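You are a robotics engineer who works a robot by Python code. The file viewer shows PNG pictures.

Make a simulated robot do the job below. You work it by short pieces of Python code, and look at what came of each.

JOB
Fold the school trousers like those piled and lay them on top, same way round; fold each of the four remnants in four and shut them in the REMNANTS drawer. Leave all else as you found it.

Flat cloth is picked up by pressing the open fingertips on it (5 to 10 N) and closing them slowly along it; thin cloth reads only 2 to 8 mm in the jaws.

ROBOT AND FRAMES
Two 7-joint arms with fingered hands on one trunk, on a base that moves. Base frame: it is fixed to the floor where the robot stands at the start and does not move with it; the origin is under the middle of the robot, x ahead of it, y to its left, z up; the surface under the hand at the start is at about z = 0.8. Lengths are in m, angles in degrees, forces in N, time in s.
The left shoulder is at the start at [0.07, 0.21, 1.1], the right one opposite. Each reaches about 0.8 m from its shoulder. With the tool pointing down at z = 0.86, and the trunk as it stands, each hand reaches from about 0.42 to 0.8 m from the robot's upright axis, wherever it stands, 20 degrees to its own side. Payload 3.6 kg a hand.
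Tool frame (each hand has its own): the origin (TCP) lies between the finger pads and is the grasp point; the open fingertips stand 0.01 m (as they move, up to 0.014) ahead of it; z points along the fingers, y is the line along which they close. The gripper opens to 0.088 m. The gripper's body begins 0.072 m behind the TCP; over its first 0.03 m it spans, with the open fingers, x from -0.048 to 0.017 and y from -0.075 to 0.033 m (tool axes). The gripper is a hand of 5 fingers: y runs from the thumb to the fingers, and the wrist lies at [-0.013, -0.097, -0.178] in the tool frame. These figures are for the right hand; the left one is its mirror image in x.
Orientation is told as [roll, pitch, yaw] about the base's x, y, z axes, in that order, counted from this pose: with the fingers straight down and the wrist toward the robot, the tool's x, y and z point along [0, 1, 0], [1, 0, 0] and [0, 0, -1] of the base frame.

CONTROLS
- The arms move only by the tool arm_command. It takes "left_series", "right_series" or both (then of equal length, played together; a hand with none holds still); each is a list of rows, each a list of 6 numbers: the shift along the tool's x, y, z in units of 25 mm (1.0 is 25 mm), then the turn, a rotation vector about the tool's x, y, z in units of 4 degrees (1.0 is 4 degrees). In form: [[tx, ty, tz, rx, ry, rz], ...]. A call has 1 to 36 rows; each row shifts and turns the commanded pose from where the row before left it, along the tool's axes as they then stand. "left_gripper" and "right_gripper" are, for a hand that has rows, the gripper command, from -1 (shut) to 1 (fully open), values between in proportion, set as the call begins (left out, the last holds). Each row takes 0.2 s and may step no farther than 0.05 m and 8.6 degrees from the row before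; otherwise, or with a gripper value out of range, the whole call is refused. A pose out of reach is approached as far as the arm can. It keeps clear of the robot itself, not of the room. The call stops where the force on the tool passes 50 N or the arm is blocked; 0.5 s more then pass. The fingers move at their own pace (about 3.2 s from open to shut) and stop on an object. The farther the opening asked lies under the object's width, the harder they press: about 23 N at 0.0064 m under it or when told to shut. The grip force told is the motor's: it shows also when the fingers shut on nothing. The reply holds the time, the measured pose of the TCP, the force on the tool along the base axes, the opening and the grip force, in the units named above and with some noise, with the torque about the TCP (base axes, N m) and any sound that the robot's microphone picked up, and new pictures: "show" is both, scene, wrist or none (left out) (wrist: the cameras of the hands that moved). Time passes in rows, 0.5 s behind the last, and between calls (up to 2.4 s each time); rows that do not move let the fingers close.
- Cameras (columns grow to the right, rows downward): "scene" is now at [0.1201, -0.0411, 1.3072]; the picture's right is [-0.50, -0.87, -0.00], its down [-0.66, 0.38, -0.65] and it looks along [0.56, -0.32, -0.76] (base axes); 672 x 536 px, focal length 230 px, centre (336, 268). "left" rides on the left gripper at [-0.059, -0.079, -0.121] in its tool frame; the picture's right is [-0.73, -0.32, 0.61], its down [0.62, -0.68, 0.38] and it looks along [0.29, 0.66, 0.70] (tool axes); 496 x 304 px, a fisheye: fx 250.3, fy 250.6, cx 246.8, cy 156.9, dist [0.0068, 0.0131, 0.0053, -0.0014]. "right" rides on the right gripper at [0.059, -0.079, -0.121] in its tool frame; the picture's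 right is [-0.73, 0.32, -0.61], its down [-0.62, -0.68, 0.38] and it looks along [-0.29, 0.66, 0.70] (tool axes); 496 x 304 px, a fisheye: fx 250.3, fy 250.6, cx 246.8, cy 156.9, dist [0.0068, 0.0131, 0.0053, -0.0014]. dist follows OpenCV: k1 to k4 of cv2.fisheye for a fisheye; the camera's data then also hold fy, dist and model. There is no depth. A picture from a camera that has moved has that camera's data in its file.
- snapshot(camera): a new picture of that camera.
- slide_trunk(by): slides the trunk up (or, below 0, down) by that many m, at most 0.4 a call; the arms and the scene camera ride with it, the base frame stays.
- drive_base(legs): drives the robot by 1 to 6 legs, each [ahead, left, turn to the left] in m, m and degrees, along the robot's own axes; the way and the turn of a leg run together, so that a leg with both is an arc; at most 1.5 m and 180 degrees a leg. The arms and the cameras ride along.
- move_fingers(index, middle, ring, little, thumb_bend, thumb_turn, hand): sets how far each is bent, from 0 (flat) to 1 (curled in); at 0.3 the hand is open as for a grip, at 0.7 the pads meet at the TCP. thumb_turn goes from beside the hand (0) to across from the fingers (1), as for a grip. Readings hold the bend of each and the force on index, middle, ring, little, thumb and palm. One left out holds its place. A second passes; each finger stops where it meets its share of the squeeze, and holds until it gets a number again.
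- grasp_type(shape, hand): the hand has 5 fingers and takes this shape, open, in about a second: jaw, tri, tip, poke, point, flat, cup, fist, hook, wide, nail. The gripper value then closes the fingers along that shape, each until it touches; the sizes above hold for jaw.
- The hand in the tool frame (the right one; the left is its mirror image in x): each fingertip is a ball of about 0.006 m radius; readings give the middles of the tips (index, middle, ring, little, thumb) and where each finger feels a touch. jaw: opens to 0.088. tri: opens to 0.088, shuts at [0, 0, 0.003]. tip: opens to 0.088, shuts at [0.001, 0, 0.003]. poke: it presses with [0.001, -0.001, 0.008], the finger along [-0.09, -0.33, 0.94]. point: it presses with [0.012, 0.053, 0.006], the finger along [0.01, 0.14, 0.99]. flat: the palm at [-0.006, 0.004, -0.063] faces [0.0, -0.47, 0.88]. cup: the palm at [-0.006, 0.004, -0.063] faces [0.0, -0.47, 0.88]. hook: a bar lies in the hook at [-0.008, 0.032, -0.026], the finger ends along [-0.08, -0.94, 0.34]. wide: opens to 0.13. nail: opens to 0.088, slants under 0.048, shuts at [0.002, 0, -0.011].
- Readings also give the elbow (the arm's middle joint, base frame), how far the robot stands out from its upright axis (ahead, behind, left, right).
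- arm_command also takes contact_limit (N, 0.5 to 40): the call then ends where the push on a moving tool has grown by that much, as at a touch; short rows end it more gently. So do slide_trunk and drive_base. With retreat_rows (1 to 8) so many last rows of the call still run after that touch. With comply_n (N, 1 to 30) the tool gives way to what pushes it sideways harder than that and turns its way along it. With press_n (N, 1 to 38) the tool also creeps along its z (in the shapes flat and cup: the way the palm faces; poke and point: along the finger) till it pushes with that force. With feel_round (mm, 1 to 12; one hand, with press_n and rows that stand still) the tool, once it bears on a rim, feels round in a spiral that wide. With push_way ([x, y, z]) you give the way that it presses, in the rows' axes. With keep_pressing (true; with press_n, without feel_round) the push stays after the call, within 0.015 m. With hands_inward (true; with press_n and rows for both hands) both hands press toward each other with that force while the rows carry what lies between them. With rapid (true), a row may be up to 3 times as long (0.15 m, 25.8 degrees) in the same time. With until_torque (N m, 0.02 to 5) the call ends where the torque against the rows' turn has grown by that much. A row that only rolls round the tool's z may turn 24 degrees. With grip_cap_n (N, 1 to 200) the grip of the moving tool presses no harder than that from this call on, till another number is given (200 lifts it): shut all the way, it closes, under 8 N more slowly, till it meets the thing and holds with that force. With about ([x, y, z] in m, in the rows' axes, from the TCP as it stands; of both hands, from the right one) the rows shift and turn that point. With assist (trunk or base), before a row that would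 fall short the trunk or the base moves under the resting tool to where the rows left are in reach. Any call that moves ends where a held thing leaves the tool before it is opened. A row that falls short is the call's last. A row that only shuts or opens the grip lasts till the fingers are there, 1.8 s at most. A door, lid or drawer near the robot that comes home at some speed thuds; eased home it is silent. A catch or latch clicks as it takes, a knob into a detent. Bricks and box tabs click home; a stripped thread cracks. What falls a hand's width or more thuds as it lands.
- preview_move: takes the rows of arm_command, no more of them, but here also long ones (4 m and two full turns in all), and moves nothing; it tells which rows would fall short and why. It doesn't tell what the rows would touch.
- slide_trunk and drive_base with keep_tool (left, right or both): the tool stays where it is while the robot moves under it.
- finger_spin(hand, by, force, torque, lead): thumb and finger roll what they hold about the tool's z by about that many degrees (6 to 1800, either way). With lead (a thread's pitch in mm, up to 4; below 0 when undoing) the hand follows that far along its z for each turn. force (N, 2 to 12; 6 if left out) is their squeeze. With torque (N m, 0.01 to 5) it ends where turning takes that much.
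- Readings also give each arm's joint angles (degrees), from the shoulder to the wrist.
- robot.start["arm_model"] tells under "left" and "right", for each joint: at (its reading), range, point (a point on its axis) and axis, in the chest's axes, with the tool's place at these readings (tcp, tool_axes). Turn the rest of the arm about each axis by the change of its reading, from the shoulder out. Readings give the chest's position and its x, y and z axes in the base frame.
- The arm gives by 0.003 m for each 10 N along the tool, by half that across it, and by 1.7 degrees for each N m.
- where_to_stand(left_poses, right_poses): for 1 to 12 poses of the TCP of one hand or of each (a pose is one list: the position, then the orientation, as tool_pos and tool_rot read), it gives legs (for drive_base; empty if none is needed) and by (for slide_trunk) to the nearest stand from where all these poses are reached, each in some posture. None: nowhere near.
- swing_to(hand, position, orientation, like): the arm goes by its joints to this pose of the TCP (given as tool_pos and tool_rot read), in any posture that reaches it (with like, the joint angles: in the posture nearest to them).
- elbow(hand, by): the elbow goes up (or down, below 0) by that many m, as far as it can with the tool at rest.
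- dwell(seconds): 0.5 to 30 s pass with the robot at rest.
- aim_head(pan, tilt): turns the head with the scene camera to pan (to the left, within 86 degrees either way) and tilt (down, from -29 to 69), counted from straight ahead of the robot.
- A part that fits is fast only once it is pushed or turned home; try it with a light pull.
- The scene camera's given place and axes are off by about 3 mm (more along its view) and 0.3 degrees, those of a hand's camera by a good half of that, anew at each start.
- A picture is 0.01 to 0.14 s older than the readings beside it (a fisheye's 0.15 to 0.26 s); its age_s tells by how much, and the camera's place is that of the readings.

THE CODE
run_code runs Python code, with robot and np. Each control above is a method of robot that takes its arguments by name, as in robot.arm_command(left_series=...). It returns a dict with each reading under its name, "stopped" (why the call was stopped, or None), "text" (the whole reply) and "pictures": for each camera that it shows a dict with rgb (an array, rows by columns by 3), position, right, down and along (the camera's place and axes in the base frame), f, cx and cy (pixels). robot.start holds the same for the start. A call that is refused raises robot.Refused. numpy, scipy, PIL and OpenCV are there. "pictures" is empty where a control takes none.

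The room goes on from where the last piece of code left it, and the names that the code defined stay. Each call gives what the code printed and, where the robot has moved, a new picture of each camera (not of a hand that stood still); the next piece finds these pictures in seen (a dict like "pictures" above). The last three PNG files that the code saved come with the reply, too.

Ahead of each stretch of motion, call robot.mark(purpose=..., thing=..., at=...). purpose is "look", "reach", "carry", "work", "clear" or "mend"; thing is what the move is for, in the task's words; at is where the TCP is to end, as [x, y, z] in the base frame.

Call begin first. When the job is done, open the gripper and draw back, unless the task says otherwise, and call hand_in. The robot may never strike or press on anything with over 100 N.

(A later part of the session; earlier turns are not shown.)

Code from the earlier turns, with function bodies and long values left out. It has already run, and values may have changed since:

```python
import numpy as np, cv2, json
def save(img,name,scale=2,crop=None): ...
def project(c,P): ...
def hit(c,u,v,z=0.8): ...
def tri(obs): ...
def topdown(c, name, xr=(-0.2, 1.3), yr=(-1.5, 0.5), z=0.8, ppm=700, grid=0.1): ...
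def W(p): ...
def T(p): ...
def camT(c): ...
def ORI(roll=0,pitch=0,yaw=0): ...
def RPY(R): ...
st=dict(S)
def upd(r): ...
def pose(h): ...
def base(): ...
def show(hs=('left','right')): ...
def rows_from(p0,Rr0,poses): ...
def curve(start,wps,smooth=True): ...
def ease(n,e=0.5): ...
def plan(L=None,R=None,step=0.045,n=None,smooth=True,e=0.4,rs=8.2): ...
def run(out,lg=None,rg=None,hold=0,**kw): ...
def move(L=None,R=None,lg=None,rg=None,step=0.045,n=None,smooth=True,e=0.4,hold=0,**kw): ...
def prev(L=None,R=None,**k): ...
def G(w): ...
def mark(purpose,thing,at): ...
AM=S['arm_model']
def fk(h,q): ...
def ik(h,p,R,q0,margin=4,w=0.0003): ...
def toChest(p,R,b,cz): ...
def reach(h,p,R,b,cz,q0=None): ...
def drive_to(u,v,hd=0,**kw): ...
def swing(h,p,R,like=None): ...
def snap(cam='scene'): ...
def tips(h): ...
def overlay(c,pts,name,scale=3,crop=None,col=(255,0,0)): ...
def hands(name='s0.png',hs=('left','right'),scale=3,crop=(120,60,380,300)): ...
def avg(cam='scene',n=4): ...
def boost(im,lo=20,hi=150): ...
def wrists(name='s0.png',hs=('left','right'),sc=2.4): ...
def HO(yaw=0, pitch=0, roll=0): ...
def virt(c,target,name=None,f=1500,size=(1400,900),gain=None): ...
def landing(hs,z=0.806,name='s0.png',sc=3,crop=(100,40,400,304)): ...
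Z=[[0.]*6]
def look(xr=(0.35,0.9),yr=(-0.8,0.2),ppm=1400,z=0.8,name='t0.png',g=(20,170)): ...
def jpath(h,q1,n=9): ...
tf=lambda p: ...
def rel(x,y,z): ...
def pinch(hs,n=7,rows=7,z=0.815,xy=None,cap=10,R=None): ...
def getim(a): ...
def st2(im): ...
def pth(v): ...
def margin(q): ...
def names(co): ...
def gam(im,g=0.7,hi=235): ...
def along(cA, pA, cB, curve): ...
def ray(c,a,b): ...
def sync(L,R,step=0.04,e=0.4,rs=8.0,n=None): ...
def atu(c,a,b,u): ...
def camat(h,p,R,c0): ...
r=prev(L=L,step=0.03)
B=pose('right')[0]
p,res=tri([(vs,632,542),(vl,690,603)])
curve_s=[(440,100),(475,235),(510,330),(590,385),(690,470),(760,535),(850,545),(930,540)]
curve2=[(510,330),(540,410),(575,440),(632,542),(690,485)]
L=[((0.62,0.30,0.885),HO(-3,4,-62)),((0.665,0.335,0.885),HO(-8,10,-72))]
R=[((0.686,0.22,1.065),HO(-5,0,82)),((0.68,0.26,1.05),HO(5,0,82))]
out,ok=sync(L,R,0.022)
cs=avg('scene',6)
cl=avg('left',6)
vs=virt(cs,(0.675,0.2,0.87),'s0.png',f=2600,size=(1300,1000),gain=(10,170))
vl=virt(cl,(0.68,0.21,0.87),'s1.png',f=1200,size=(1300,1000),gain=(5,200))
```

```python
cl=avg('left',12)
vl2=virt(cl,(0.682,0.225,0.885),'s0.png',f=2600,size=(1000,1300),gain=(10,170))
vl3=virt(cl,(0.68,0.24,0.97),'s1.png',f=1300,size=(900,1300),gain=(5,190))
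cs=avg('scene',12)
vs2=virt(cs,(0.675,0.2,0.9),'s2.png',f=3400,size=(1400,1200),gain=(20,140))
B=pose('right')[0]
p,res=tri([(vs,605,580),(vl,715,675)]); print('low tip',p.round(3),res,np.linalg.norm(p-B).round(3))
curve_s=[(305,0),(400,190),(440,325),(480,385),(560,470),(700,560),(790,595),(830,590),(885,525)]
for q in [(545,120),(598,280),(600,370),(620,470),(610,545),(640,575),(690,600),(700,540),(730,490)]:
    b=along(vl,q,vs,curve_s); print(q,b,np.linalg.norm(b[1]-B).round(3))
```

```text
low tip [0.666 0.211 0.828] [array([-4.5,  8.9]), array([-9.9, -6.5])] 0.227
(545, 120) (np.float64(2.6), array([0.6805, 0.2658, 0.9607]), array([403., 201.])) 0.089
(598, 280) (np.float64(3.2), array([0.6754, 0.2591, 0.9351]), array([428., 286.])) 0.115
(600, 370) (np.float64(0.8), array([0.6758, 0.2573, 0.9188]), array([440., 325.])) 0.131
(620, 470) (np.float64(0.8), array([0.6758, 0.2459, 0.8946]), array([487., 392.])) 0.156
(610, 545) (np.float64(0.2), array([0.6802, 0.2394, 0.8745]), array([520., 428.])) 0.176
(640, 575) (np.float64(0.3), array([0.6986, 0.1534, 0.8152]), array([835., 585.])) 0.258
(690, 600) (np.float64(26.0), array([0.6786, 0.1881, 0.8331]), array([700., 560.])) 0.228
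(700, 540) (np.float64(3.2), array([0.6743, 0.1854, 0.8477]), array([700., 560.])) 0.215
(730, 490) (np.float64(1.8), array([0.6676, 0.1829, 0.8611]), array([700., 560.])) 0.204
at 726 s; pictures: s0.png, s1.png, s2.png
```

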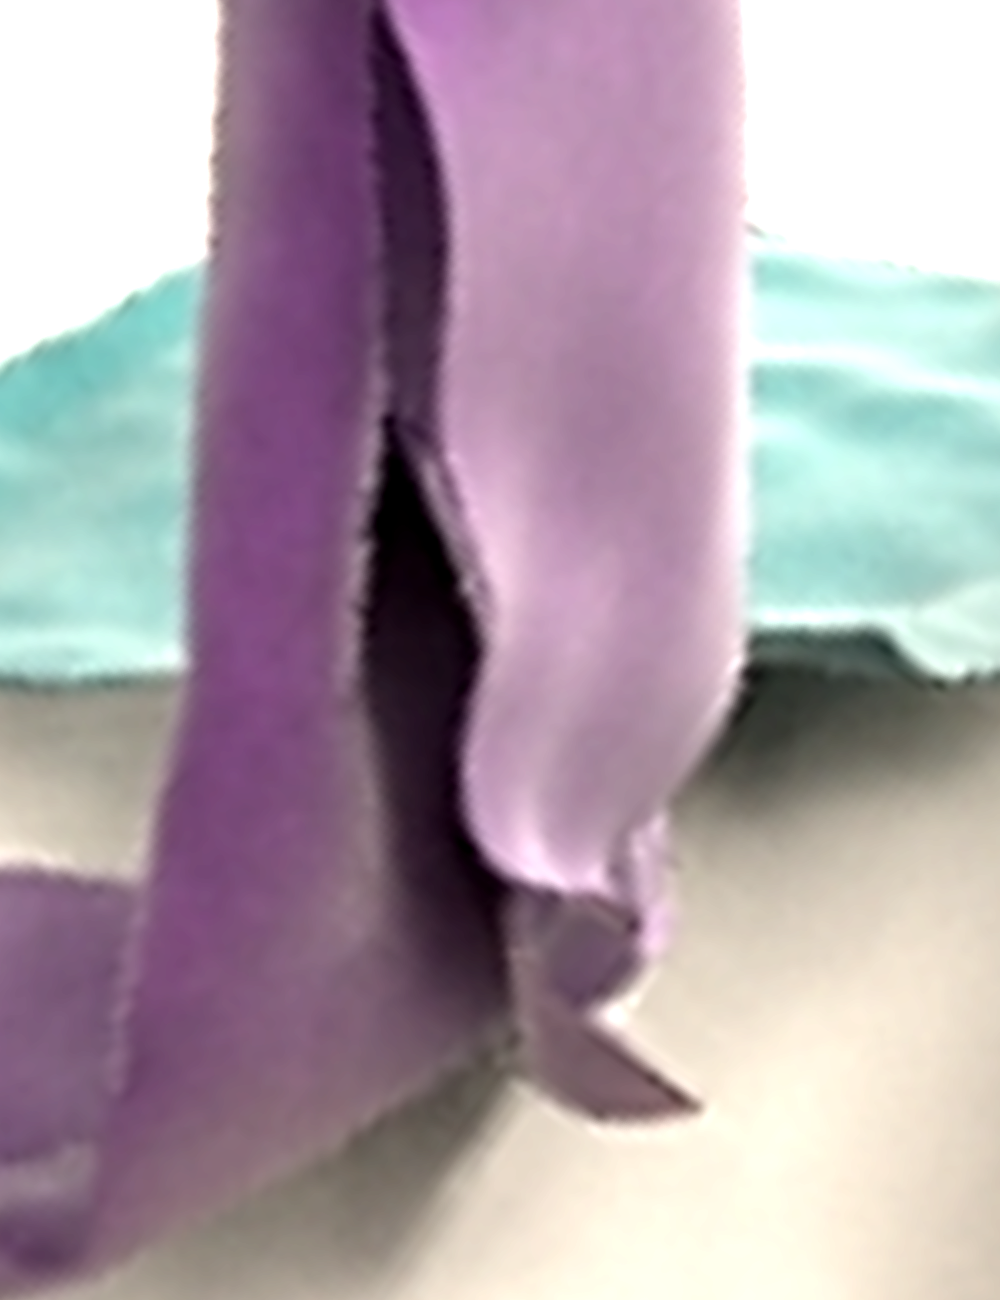

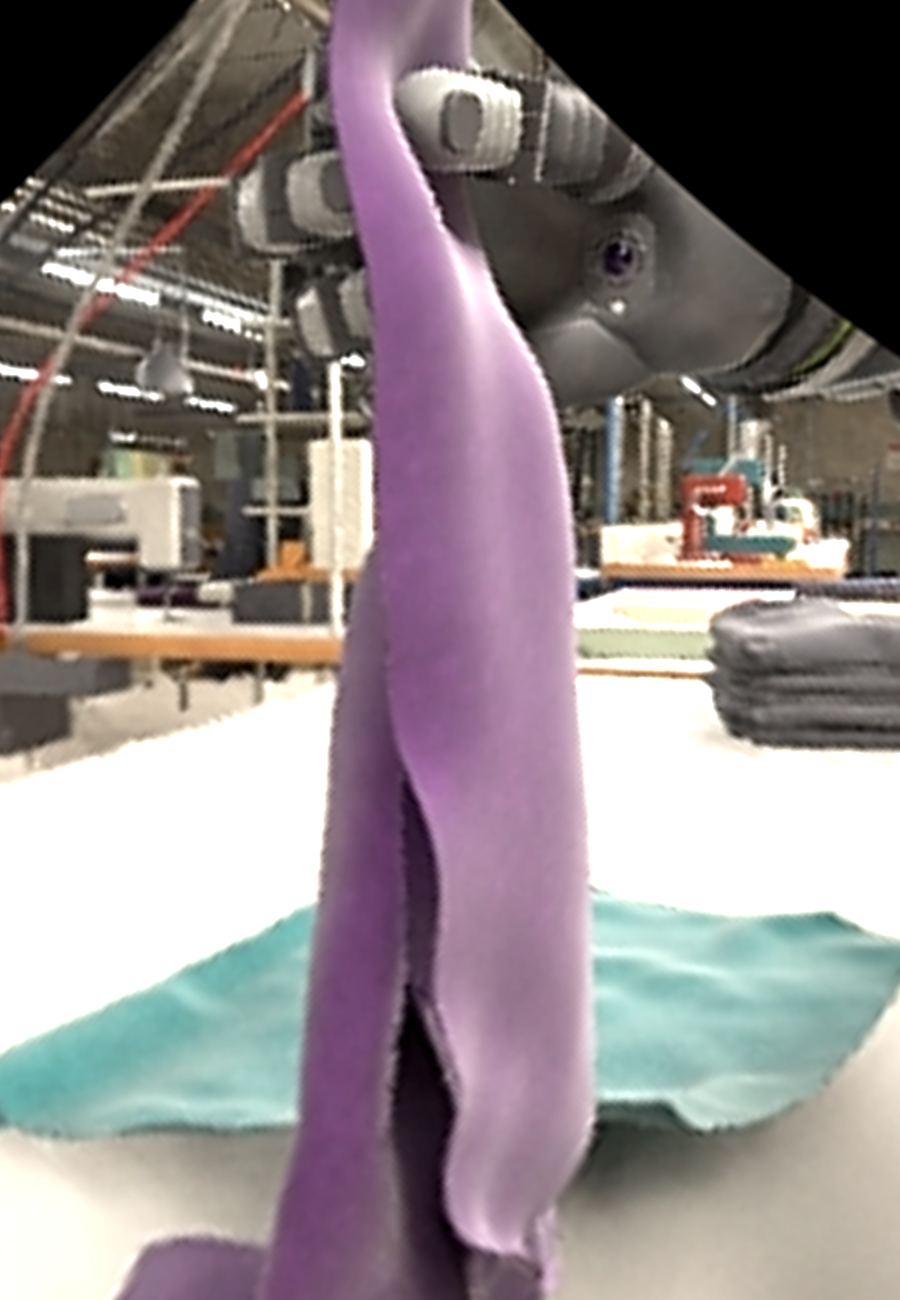

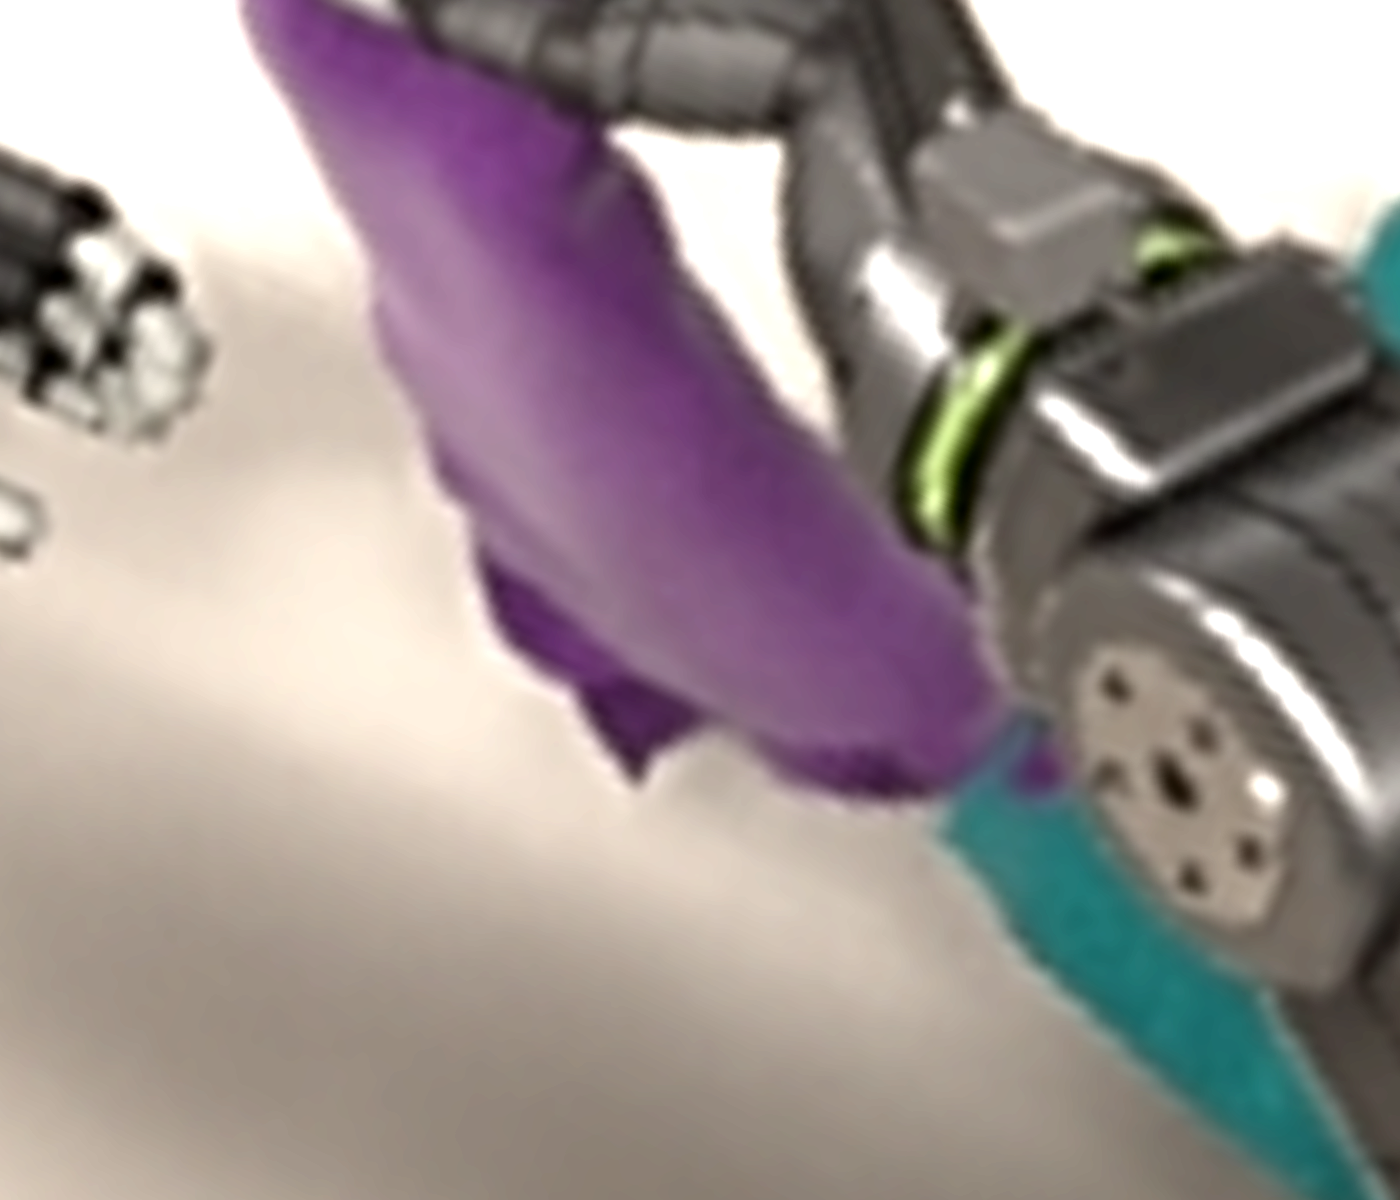

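```python
cr=avg('right',8)
Bp=pose('right')[0]
tg=Bp+[0.0,0.02,0.03]
ve=virt(cs,tg,'s0.png',f=4200,size=(1200,900),gain=(10,170))
vr=virt(cr,tg,'s1.png',f=1200,size=(1200,900),gain=(5,150))
vl4=virt(cl,tg,'s2.png',f=1300,size=(1200,900),gain=(5,190))
print(cr['position'],cl['position'],tips('right').round(3))
```

```text
[0.61195552 0.14221357 1.1246    ] [0.616864   0.43867268 0.992     ] [[0.683 0.265 1.054]
 [0.683 0.263 1.04 ]
 [0.677 0.256 1.026]
 [0.681 0.245 1.015]
 [0.672 0.261 1.049]]
at 726 s; pictures: s0.png, s1.png, s2.png
```

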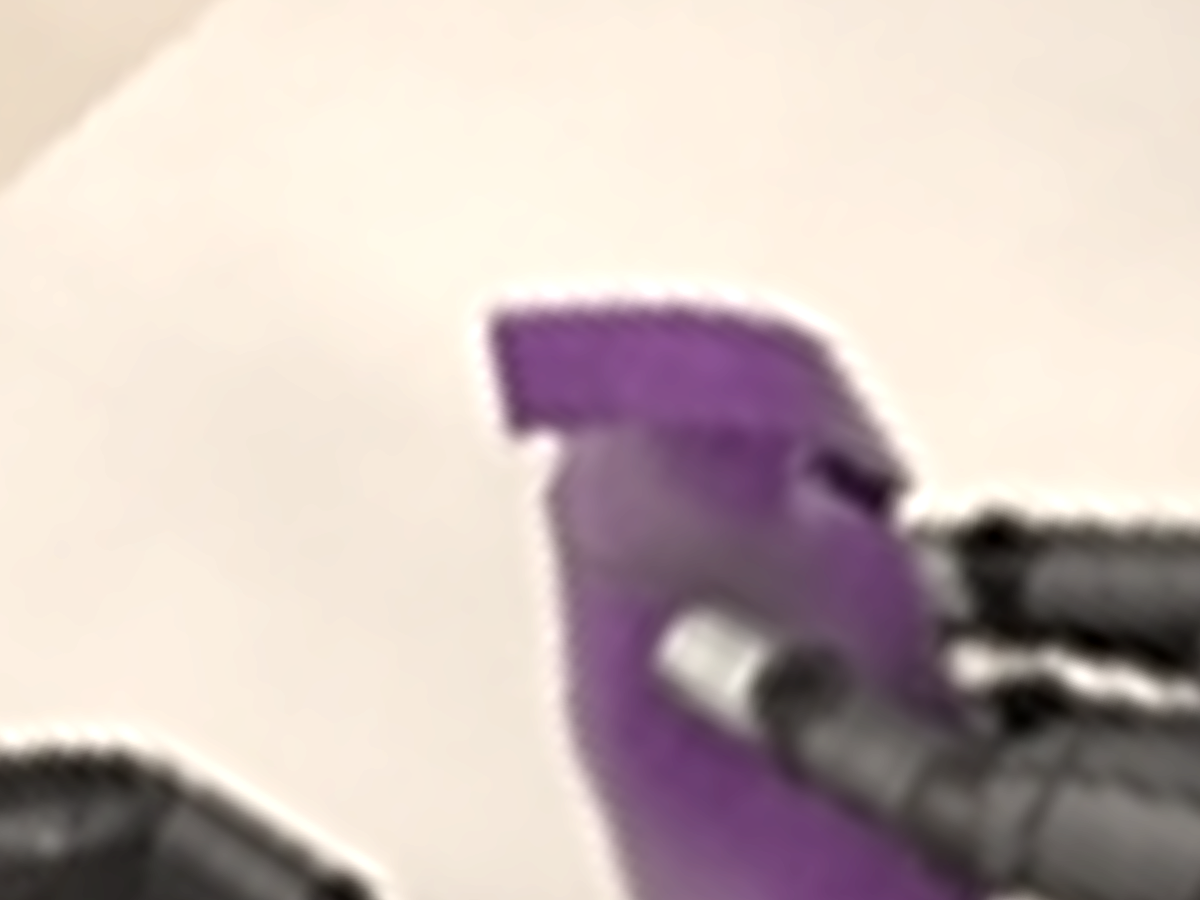

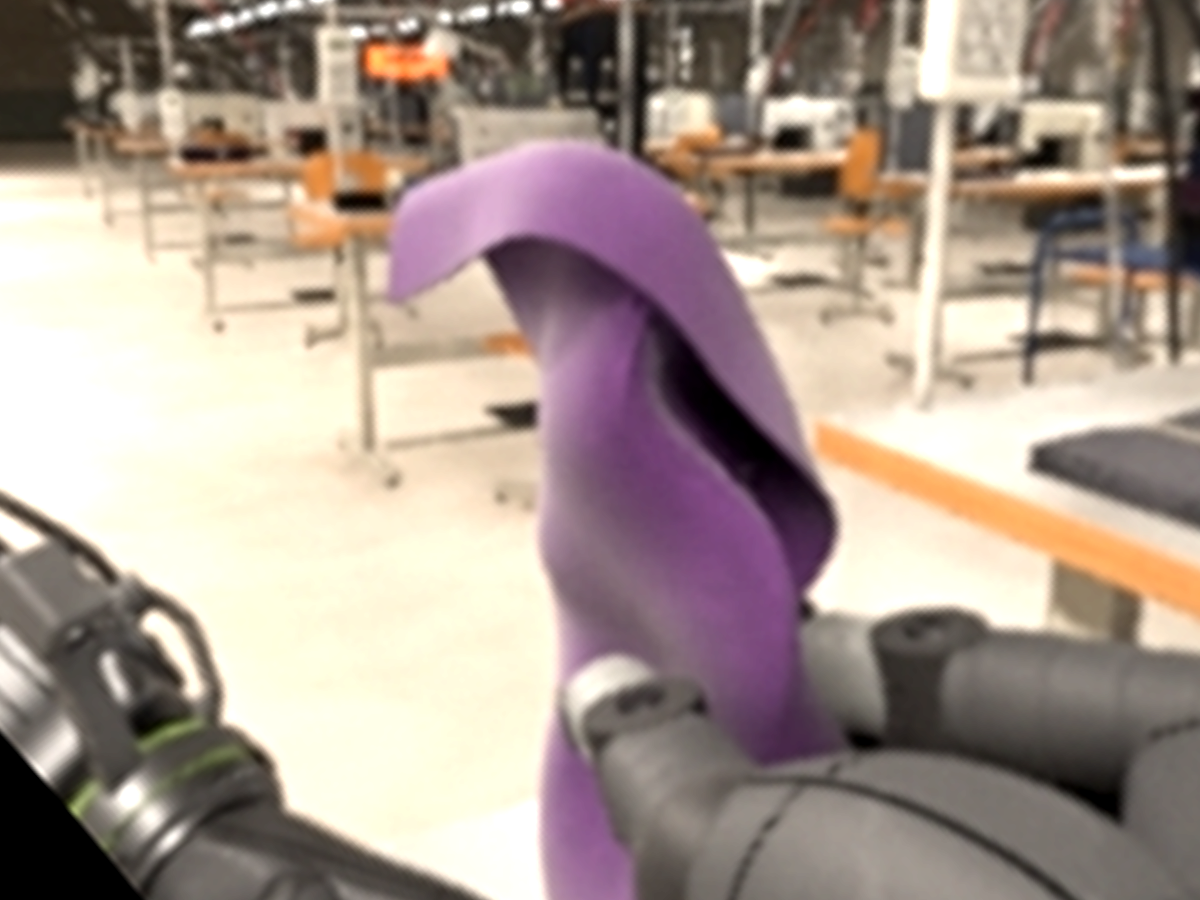

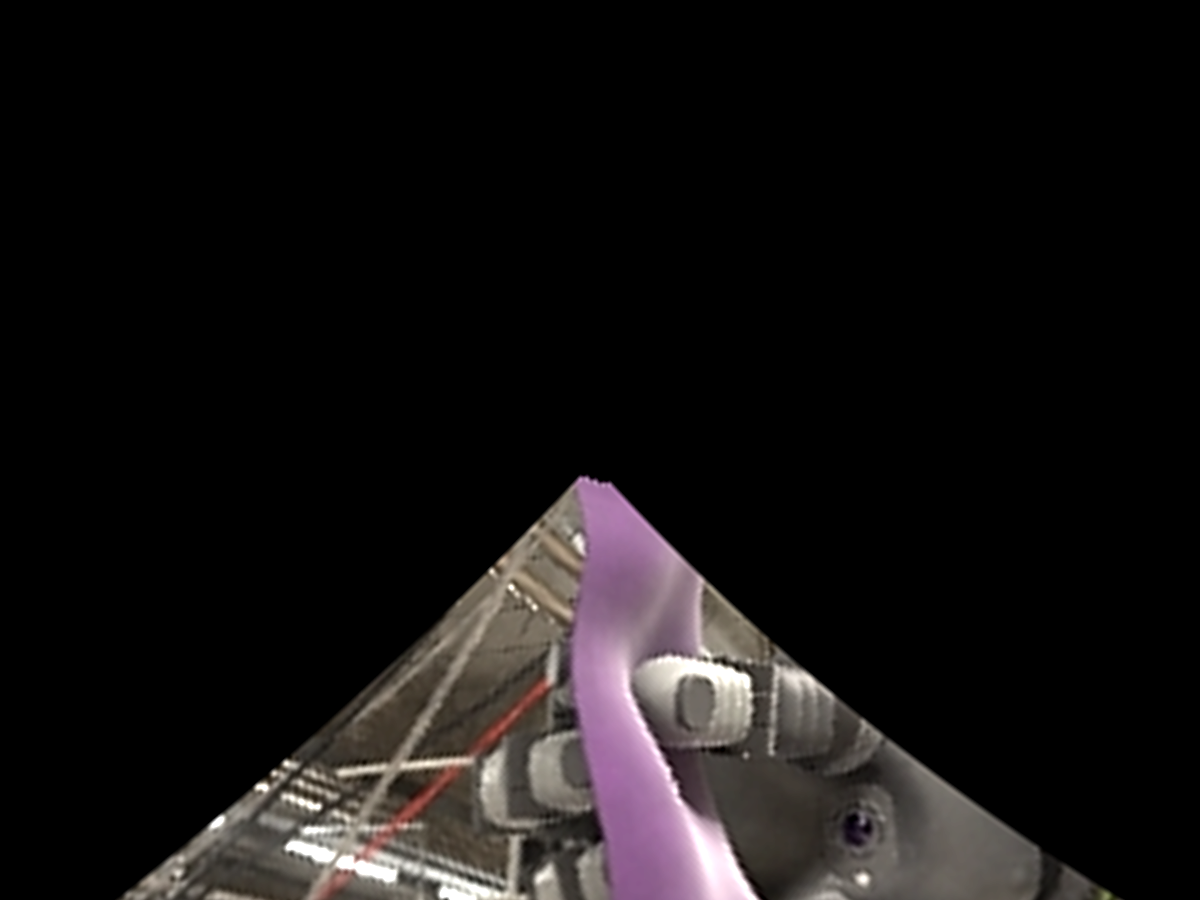

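```python
for a,b in [((515,435),(395,300)),((492,315),(400,205)),((905,485),(835,520)),((800,455),(648,305)),((548,490),(545,380))]:
    p,res=tri([(ve,*a),(vr,*b)]); print(a,p.round(4),res)
edge=[(515,435),(640,425),(800,440),(905,485)]
for q in [(450,272),(520,238),(600,262),(720,380)]: print(q,along(vr,q,ve,edge))
top=[(492,315),(650,305),(780,318),(830,345),(905,485)]
for q in [(470,165),(560,140),(680,190),(760,320)]: print('top',q,along(vr,q,ve,top))
for Rm in [HO(0,0,-80),HO(-90,-70,0),HO(-60,-60,-20)]:
    print(reach('left',(0.675,0.30,1.09),Rm,base(),1.26),reach('left',(0.675,0.30,1.09),Rm,base(),1.26,st['left_joint angles']))
print([(j['range']) for j in AM['left']['joints']] if isinstance(AM['left'],dict) and 'joints' in AM['left'] else AM['left'].keys())
```

```text
(515, 435) [0.6532 0.2759 1.1034] [array([-9.3, 14.2]), array([ 13.9, -11.1])]
(492, 315) [0.6579 0.2832 1.1143] [array([-17.2,  23.8]), array([ 23.4, -18. ])]
(905, 485) [0.6924 0.2428 1.0804] [array([-10.3,   9.7]), array([14.3, -8. ])]
(800, 455) [0.6684 0.2444 1.1056] [array([-5.7,  5.9]), array([ 8.5, -5.4])]
(548, 490) [0.6669 0.2761 1.0889] [array([ 18.6, -23.7]), array([-25. ,  17.5])]
(450, 272) (np.float64(0.0), array([0.6568, 0.2715, 1.1056]), array([551., 432.]))
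(520, 238) (np.float64(1.6), array([0.6602, 0.2591, 1.1105]), array([653., 426.]))
(600, 262) (np.float64(0.4), array([0.6658, 0.2514, 1.1086]), array([733., 434.]))
(720, 380) (np.float64(0.6), array([0.6811, 0.2526, 1.0946]), array([787., 439.]))
top (470, 165) (np.float64(1.8), array([0.6624, 0.279 , 1.117 ]), array([525., 313.]))
top (560, 140) (np.float64(1.8), array([0.6683, 0.2666, 1.12  ]), array([637., 306.]))
top (680, 190) (np.float64(2.0), array([0.6785, 0.2574, 1.115 ]), array([748., 315.]))
top (760, 320) (np.float64(1.8), array([0.695 , 0.266 , 1.0979]), array([753., 315.]))
(array([  1.,  19.,  26., 115.,  91., -77.,  30.]), np.float64(0.0), array([0.1 , 0.32, 0.97])) (array([  71.,   87., -100.,  115.,   23.,   26.,  130.]), np.float64(0.0), array([0.11, 0.52, 1.24]))
(array([ 17.,  52., -19.,  88., 160., -77., -92.]), np.float64(0.0141), array([0.15, 0.45, 1.08])) (array([ 35.,  64., -51.,  86.,   0.,  77.,  72.]), np.float64(0.0074), array([0.17, 0.48, 1.14]))
(array([  7.,  36.,   9.,  97., 130., -77., -63.]), np.float64(0.0), array([0.13, 0.4 , 1.02])) (array([ 65.,  76., -93.,  97.,  16.,  62.,  65.]), np.float64(0.0), array([0.16, 0.5 , 1.22]))
dict_keys(['at', 'range', 'point', 'axis', 'slides', 'tcp', 'tool_axes'])
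at 726 s; pictures: none, as the robot has not moved
```

```python
print(AM['left']['range'])
Rl=HO(15,0,-66)
pg=np.array([0.664,0.272,1.110]); pre=pg-0.05*Rl[:,2]
print(pre)
L=[((0.655,0.345,1.0),HO(3,5,-70)),(pre,Rl)]
r=prev(L=L,step=0.04)
if 'every row' in r['text']:
    mark('reach','purple remnant',pg)
    move(L=L,step=0.04,lg=G(0.046))
show()
cs=avg('scene',4); cl=avg('left',4); cr=avg('right',4)
tg=np.array([0.664,0.28,1.10])
ve=virt(cs,tg,None,f=3000,size=(900,700),gain=(10,170))
vr=virt(cr,tg,None,f=900,size=(900,700),gain=(5,150))
vl=virt(cl,tg,None,f=1000,size=(900,700),gain=(5,190))
t=tips('left'); t2=t+0.05*pose('left')[1][:,2]
for i,c in enumerate([ve,vr,vl]): overlay(c,list(t2),'s%d.png'%i,1)
```

```text
[[-66.0, 170.0], [-23.0, 147.0], [-147.0, 147.0], [2.0, 144.0], [-164.0, 164.0], [-81.0, 81.0], [-172.0, 172.0]]
[0.65217785 0.31612086 1.13033683]
8 rows: every row is in reach
left fingertips at the last pose, as now bent (base frame): [[0.749, 0.056, 1.133], [0.749, 0.062, 1.12], [0.75, 0.07, 1.109], [0.754, 0.084, 1.101], [0.696, 0.064, 1.129]]
t 728.1 stopped None base [0.233 0.073 0.049] chest z 1.2605
  left [0.653  0.3171 1.1292] [-66.    0.1  15.1] F [-1.2  3.5 -1.5] open 0.0452 grip 0.0 ff [0.0, 0.0, 0.0, 0.0, 0.0, 0.0] q [53.6, 102.3, -73.8, 135.7, 5.8, -0.7, 150.3]
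  right [0.6798 0.2597 1.0497] [82.1  0.2  5.1] F [-0.5  1.8 -0.6] open 0.0 grip 10.0 ff [0.0, 0.1, 0.1, 0.0, 0.0, 0.0] q [21.0, 6.9, -49.5, 104.1, 28.0, -28.1, 79.5]
at 728 s; pictures: scene, left, s0.png, s1.png, s2.png
```

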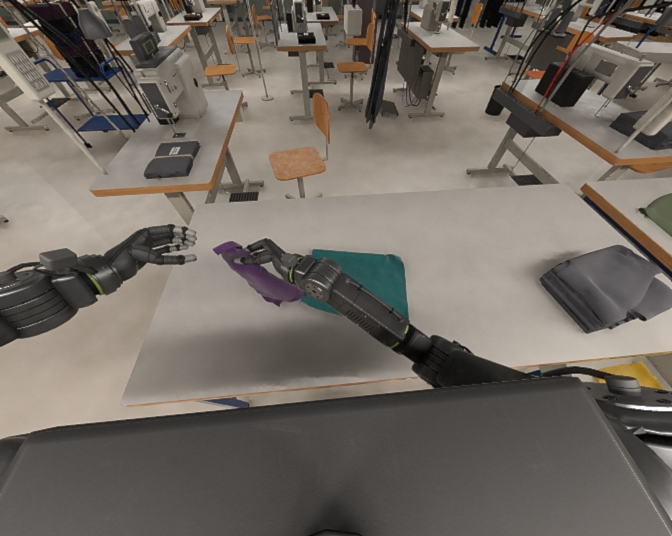

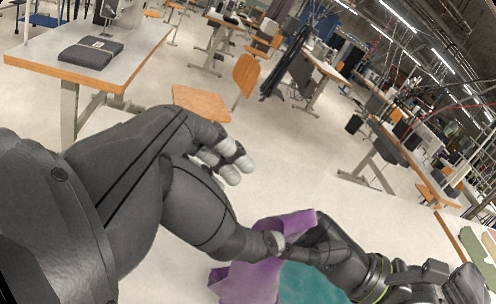

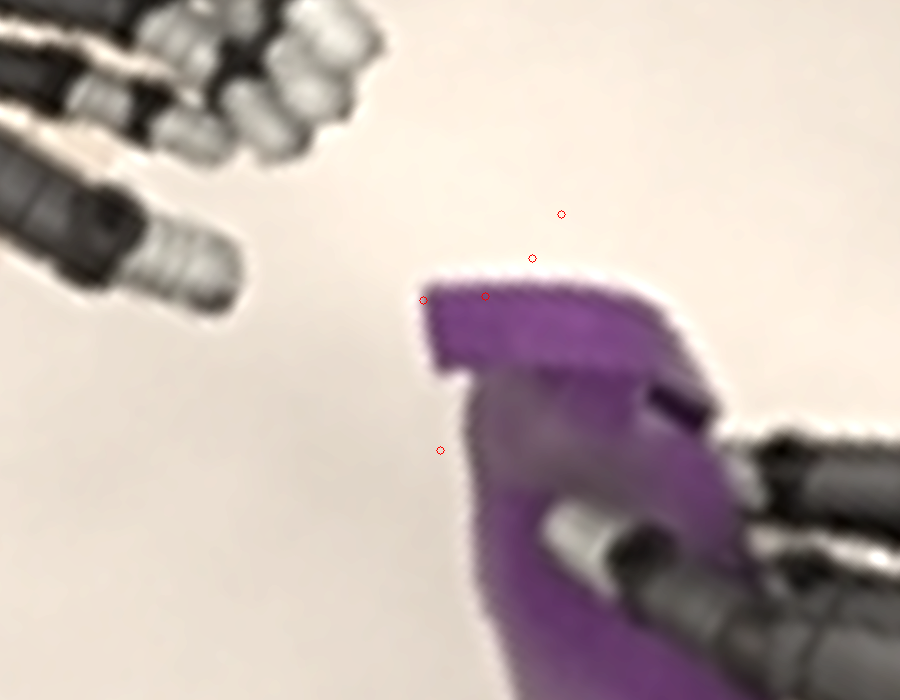

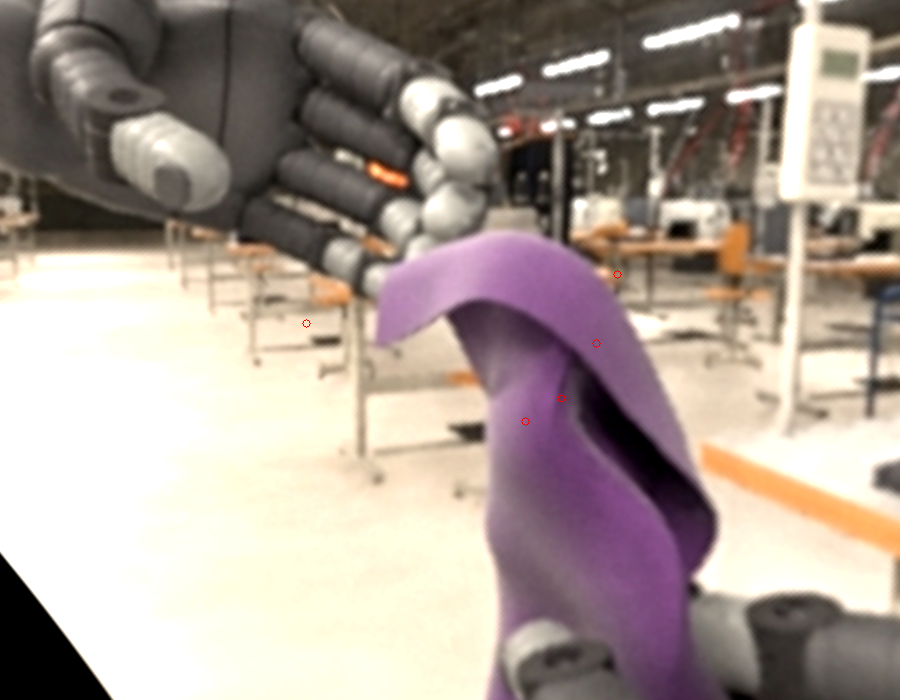

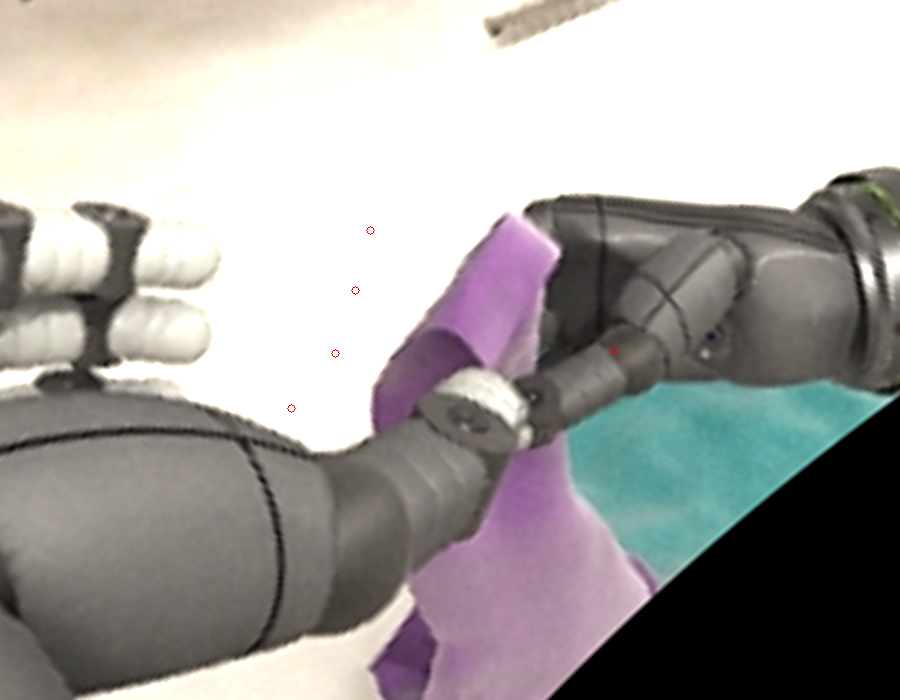

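```python
print(tri([(ve,440,372),(vr,378,345),(vl,485,368)]))
print(tri([(ve,425,287),(vr,383,275),(vl,440,330)]))
print(tri([(ve,425,287),(vl,440,330)]),tri([(vr,383,275),(vl,440,330)]))
print(tri([(ve,425,287),(vl,375,400)]))
print(tri([(ve,715,410),(vr,715,520),(vl,510,215)]))
t=tips('left')
print('thumb',t[4],[project(c,t[4]).round() for c in (ve,vr,vl)]); print('index',t[0],[project(c,t[0]).round() for c in (ve,vr,vl)])
virt(cl,(0.664,0.275,1.10),'s0.png',f=2200,size=(1200,1000),gain=(5,190));
```

```text
(array([0.65398684, 0.27852771, 1.10197451]), [array([-15.8,   6.7]), array([16.8, -2.1]), array([ 5.5, -3.5])])
(array([0.6584351 , 0.28588775, 1.11315933]), [array([-22.1,  12.5]), array([23.4, -6.1]), array([ 6.7, -4. ])])
(array([0.66252705, 0.28508816, 1.11115248]), [array([-4.5,  9.4]), array([-4.7, -8.2])]) (array([0.65633349, 0.28866052, 1.11314358]), [array([ 6.6, -6.8]), array([3.2, 8.2])])
(array([0.67370511, 0.2945528 , 1.09429896]), [array([-11.9,  23. ]), array([-11. , -20.2])])
(array([0.68788157, 0.23653128, 1.08992735]), [array([18.1,  0.1]), array([ 19.8, -54.7]), array([ 6.7, 36.4])])
thumb [0.62475733 0.30738585 1.12826584] [array([175., 298.]), array([183., 178.]), array([493., 423.])]
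index [0.68118523 0.32016748 1.1323466 ] [array([315.,  70.]), array([459., 162.]), array([203., 263.])]
at 728 s; pictures: s0.png
```

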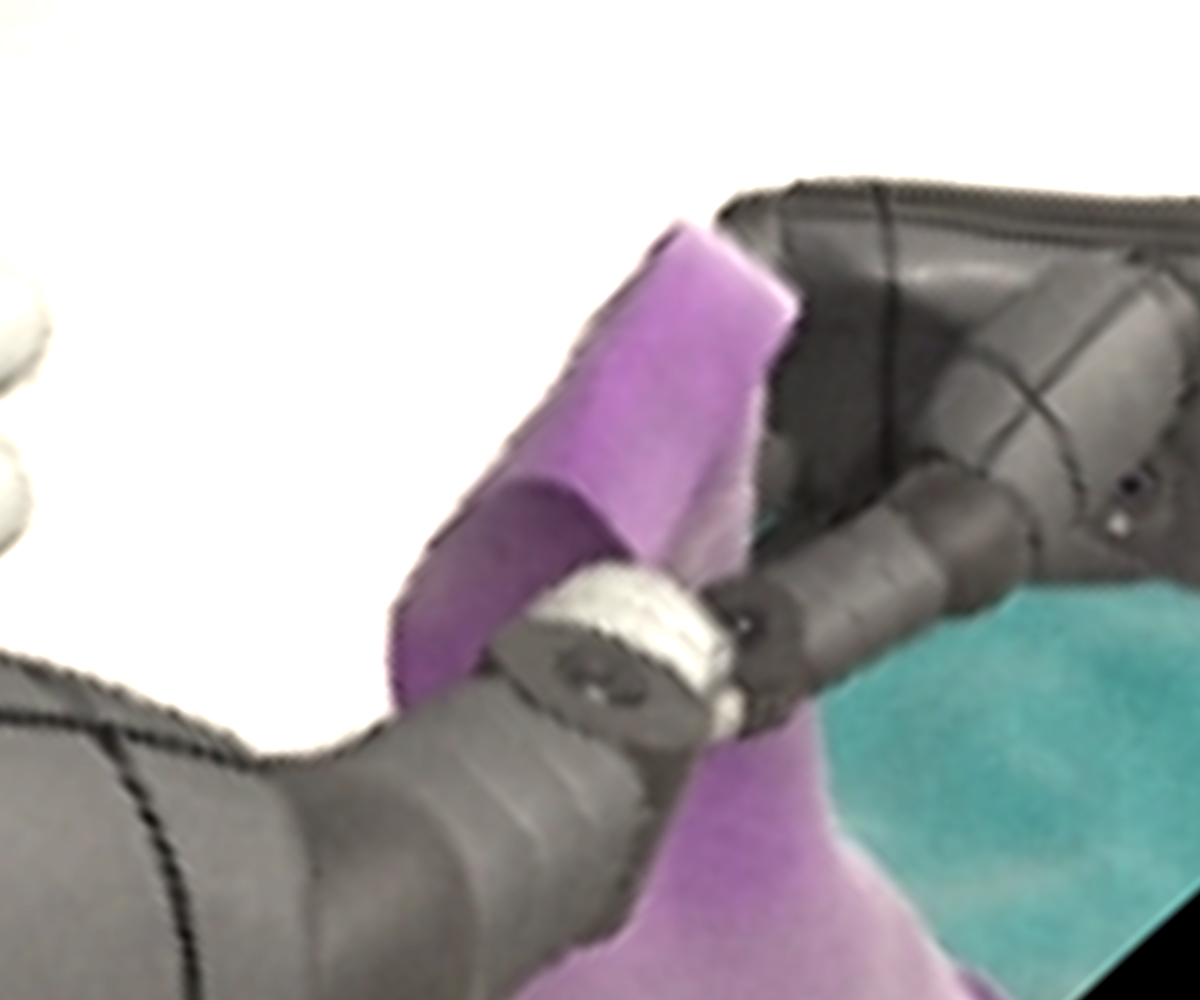

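```python
pg=np.array([0.665,0.271,1.106])
mark('reach','purple remnant',pg)
move(L=[(pg,Rl)],step=0.02)
upd(robot.arm_command(left_series=Z*7,left_gripper=-1,grip_cap_n=12))
show(); print(st['left_fingertips'])
cs=avg('scene',4); cl=avg('left',4); cr=avg('right',4)
ve=virt(cs,tg,'s0.png',f=3000,size=(900,700),gain=(10,170))
vr=virt(cr,tg,'s1.png',f=900,size=(900,700),gain=(5,150))
vl=virt(cl,tg,'s2.png',f=1000,size=(900,700),gain=(5,190))
```

```text
t 733.2 stopped None base [ 0.233  0.073 -0.051] chest z 1.2605
  left [0.6654 0.2705 1.1069] [-66.1   0.1  15. ] F [-1.2  4.  -1.1] open 0.0 grip 12.0 ff [0.0, 0.0, 0.0, 0.1, 0.0, 0.1] q [57.2, 92.2, -79.6, 137.3, 0.6, -12.0, 152.0]
  right [0.6796 0.2597 1.0499] [82.1  0.2  5.1] F [-1.   1.7  0.3] open 0.0 grip 10.4 ff [0.0, 0.0, 0.0, 0.1, 0.0, 0.0] q [20.9, 6.9, -49.5, 104.2, 28.0, -28.1, 79.5]
[[-0.0028, 0.0037, 0.0038], [0.011, 0.0001, 0.0035], [0.0244, -0.0002, 0.0002], [0.0365, 0.0002, -0.0102], [0.0025, -0.0046, 0.0043]]
at 733 s; pictures: scene, left, s0.png, s1.png, s2.png
```

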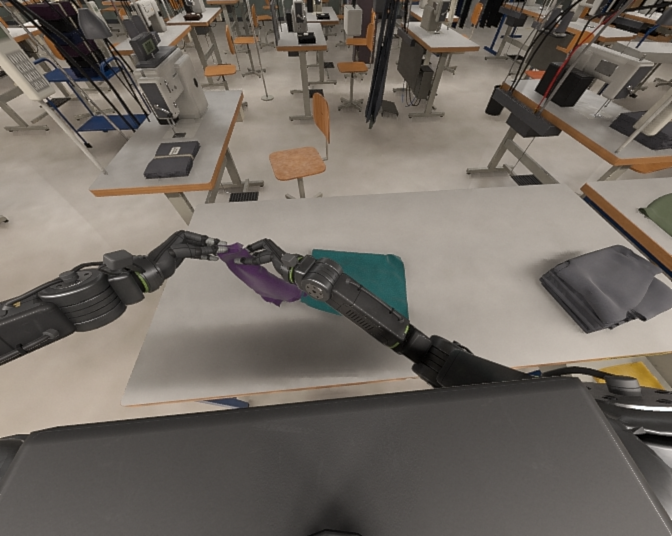

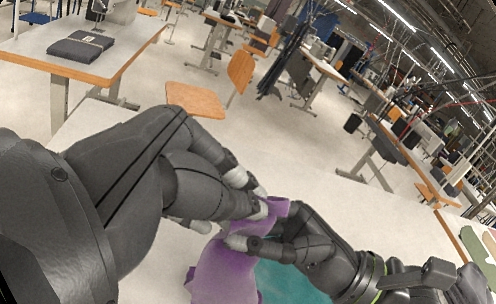

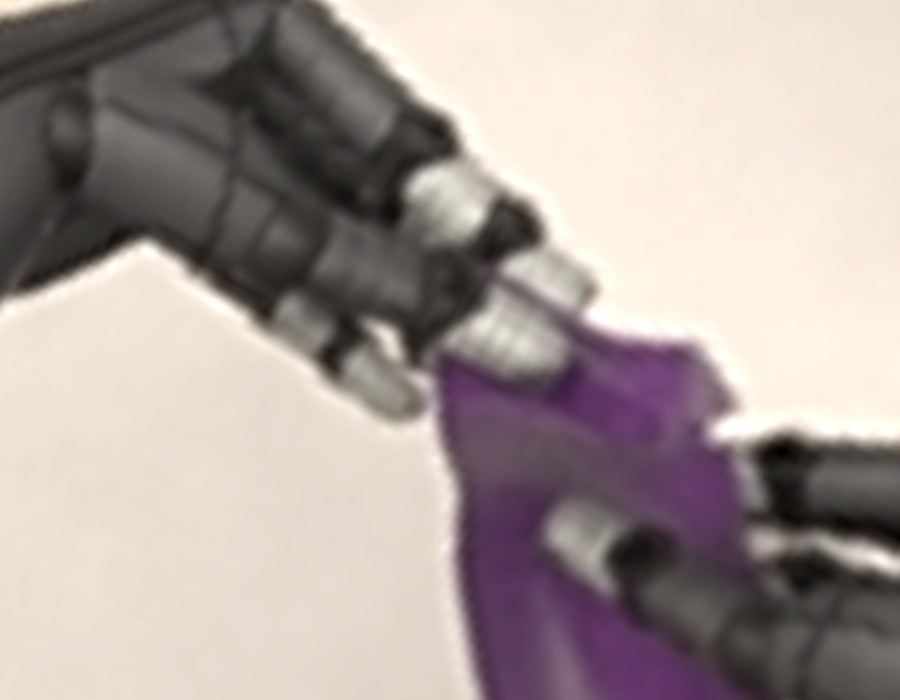

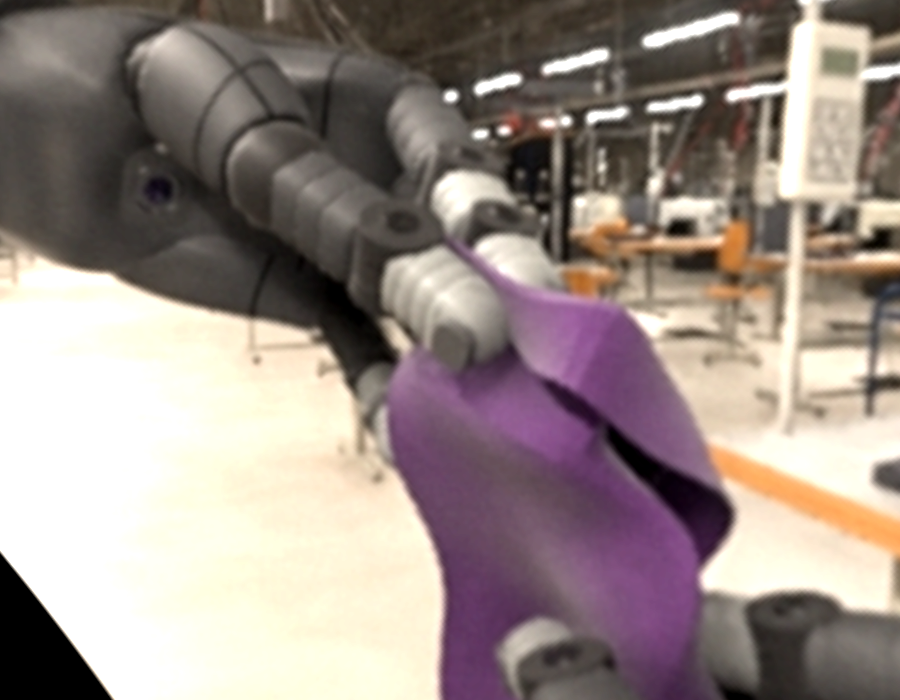

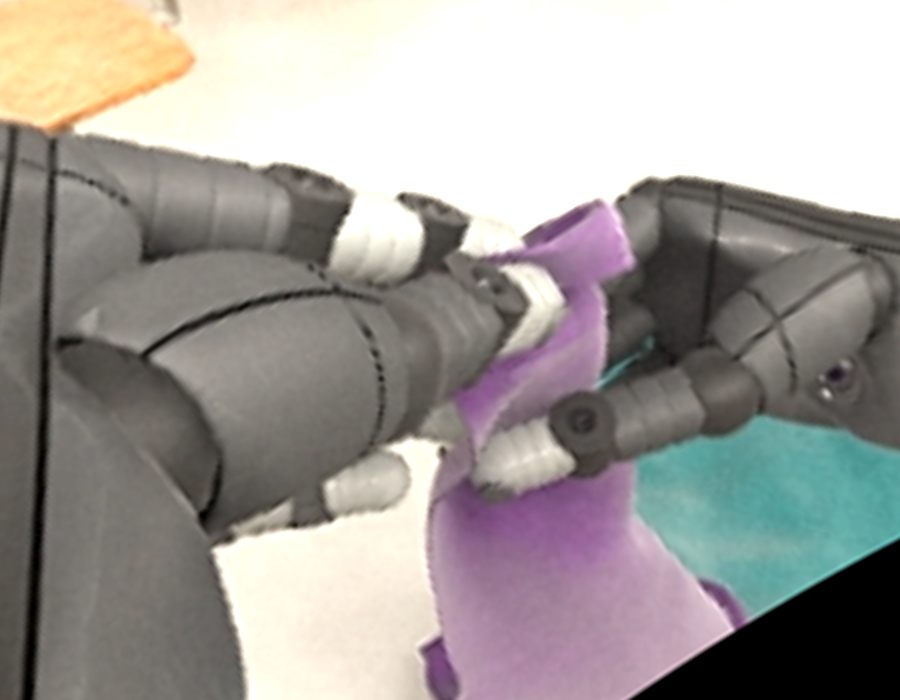

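```python
mark('clear','purple remnant',(0.74,0.08,0.99))
upd(robot.arm_command(right_series=Z*3,right_gripper=G(0.046)))
p,R=pose('right')
Rw=[(p-0.05*R[:,2]+[0,0,-0.005],R),((0.71,0.13,1.02),HO(30,0,55)),((0.75,0.08,0.98),HO(50,0,20))]
r=prev(R=Rw,step=0.03)
if 'every row' in r['text']: move(R=Rw,step=0.03)
show()
cs=avg('scene',4); cl=avg('left',4); cr=avg('right',4)
vs=virt(cs,(0.69,0.2,0.92),'s0.png',f=1700,size=(1300,1000),gain=(10,170))
vr=virt(cr,(0.72,0.19,0.86),'s1.png',f=900,size=(1300,1000),gain=(5,150))
```

```text
13 rows: every row is in reach
right fingertips at the last pose, as now bent (base frame): [[0.751, -0.173, 0.979], [0.758, -0.184, 0.975], [0.765, -0.197, 0.973], [0.774, -0.21, 0.979], [0.702, -0.206, 0.978]]
t 738.2 stopped None base [ 0.233  0.073 -0.051] chest z 1.2612
  left [0.6654 0.2704 1.1072] [-66.1   0.1  15. ] F [-1.3  4.  -0.9] open 0.0 grip 12.0 ff [0.0, 0.1, 0.0, 0.1, 0.1, 0.1] q [57.3, 92.3, -79.8, 137.3, -0.1, -11.8, 152.7]
  right [0.7495 0.0796 0.98  ] [20.1  0.2 50. ] F [-1.5  0.2  1.3] open 0.0455 grip 0.1 ff [0.1, 0.0, 0.1, 0.1, 0.0, 0.0] q [67.5, 31.0, -79.1, 89.5, 86.1, -49.8, 7.8]
at 738 s; pictures: scene, right, s0.png, s1.png
```

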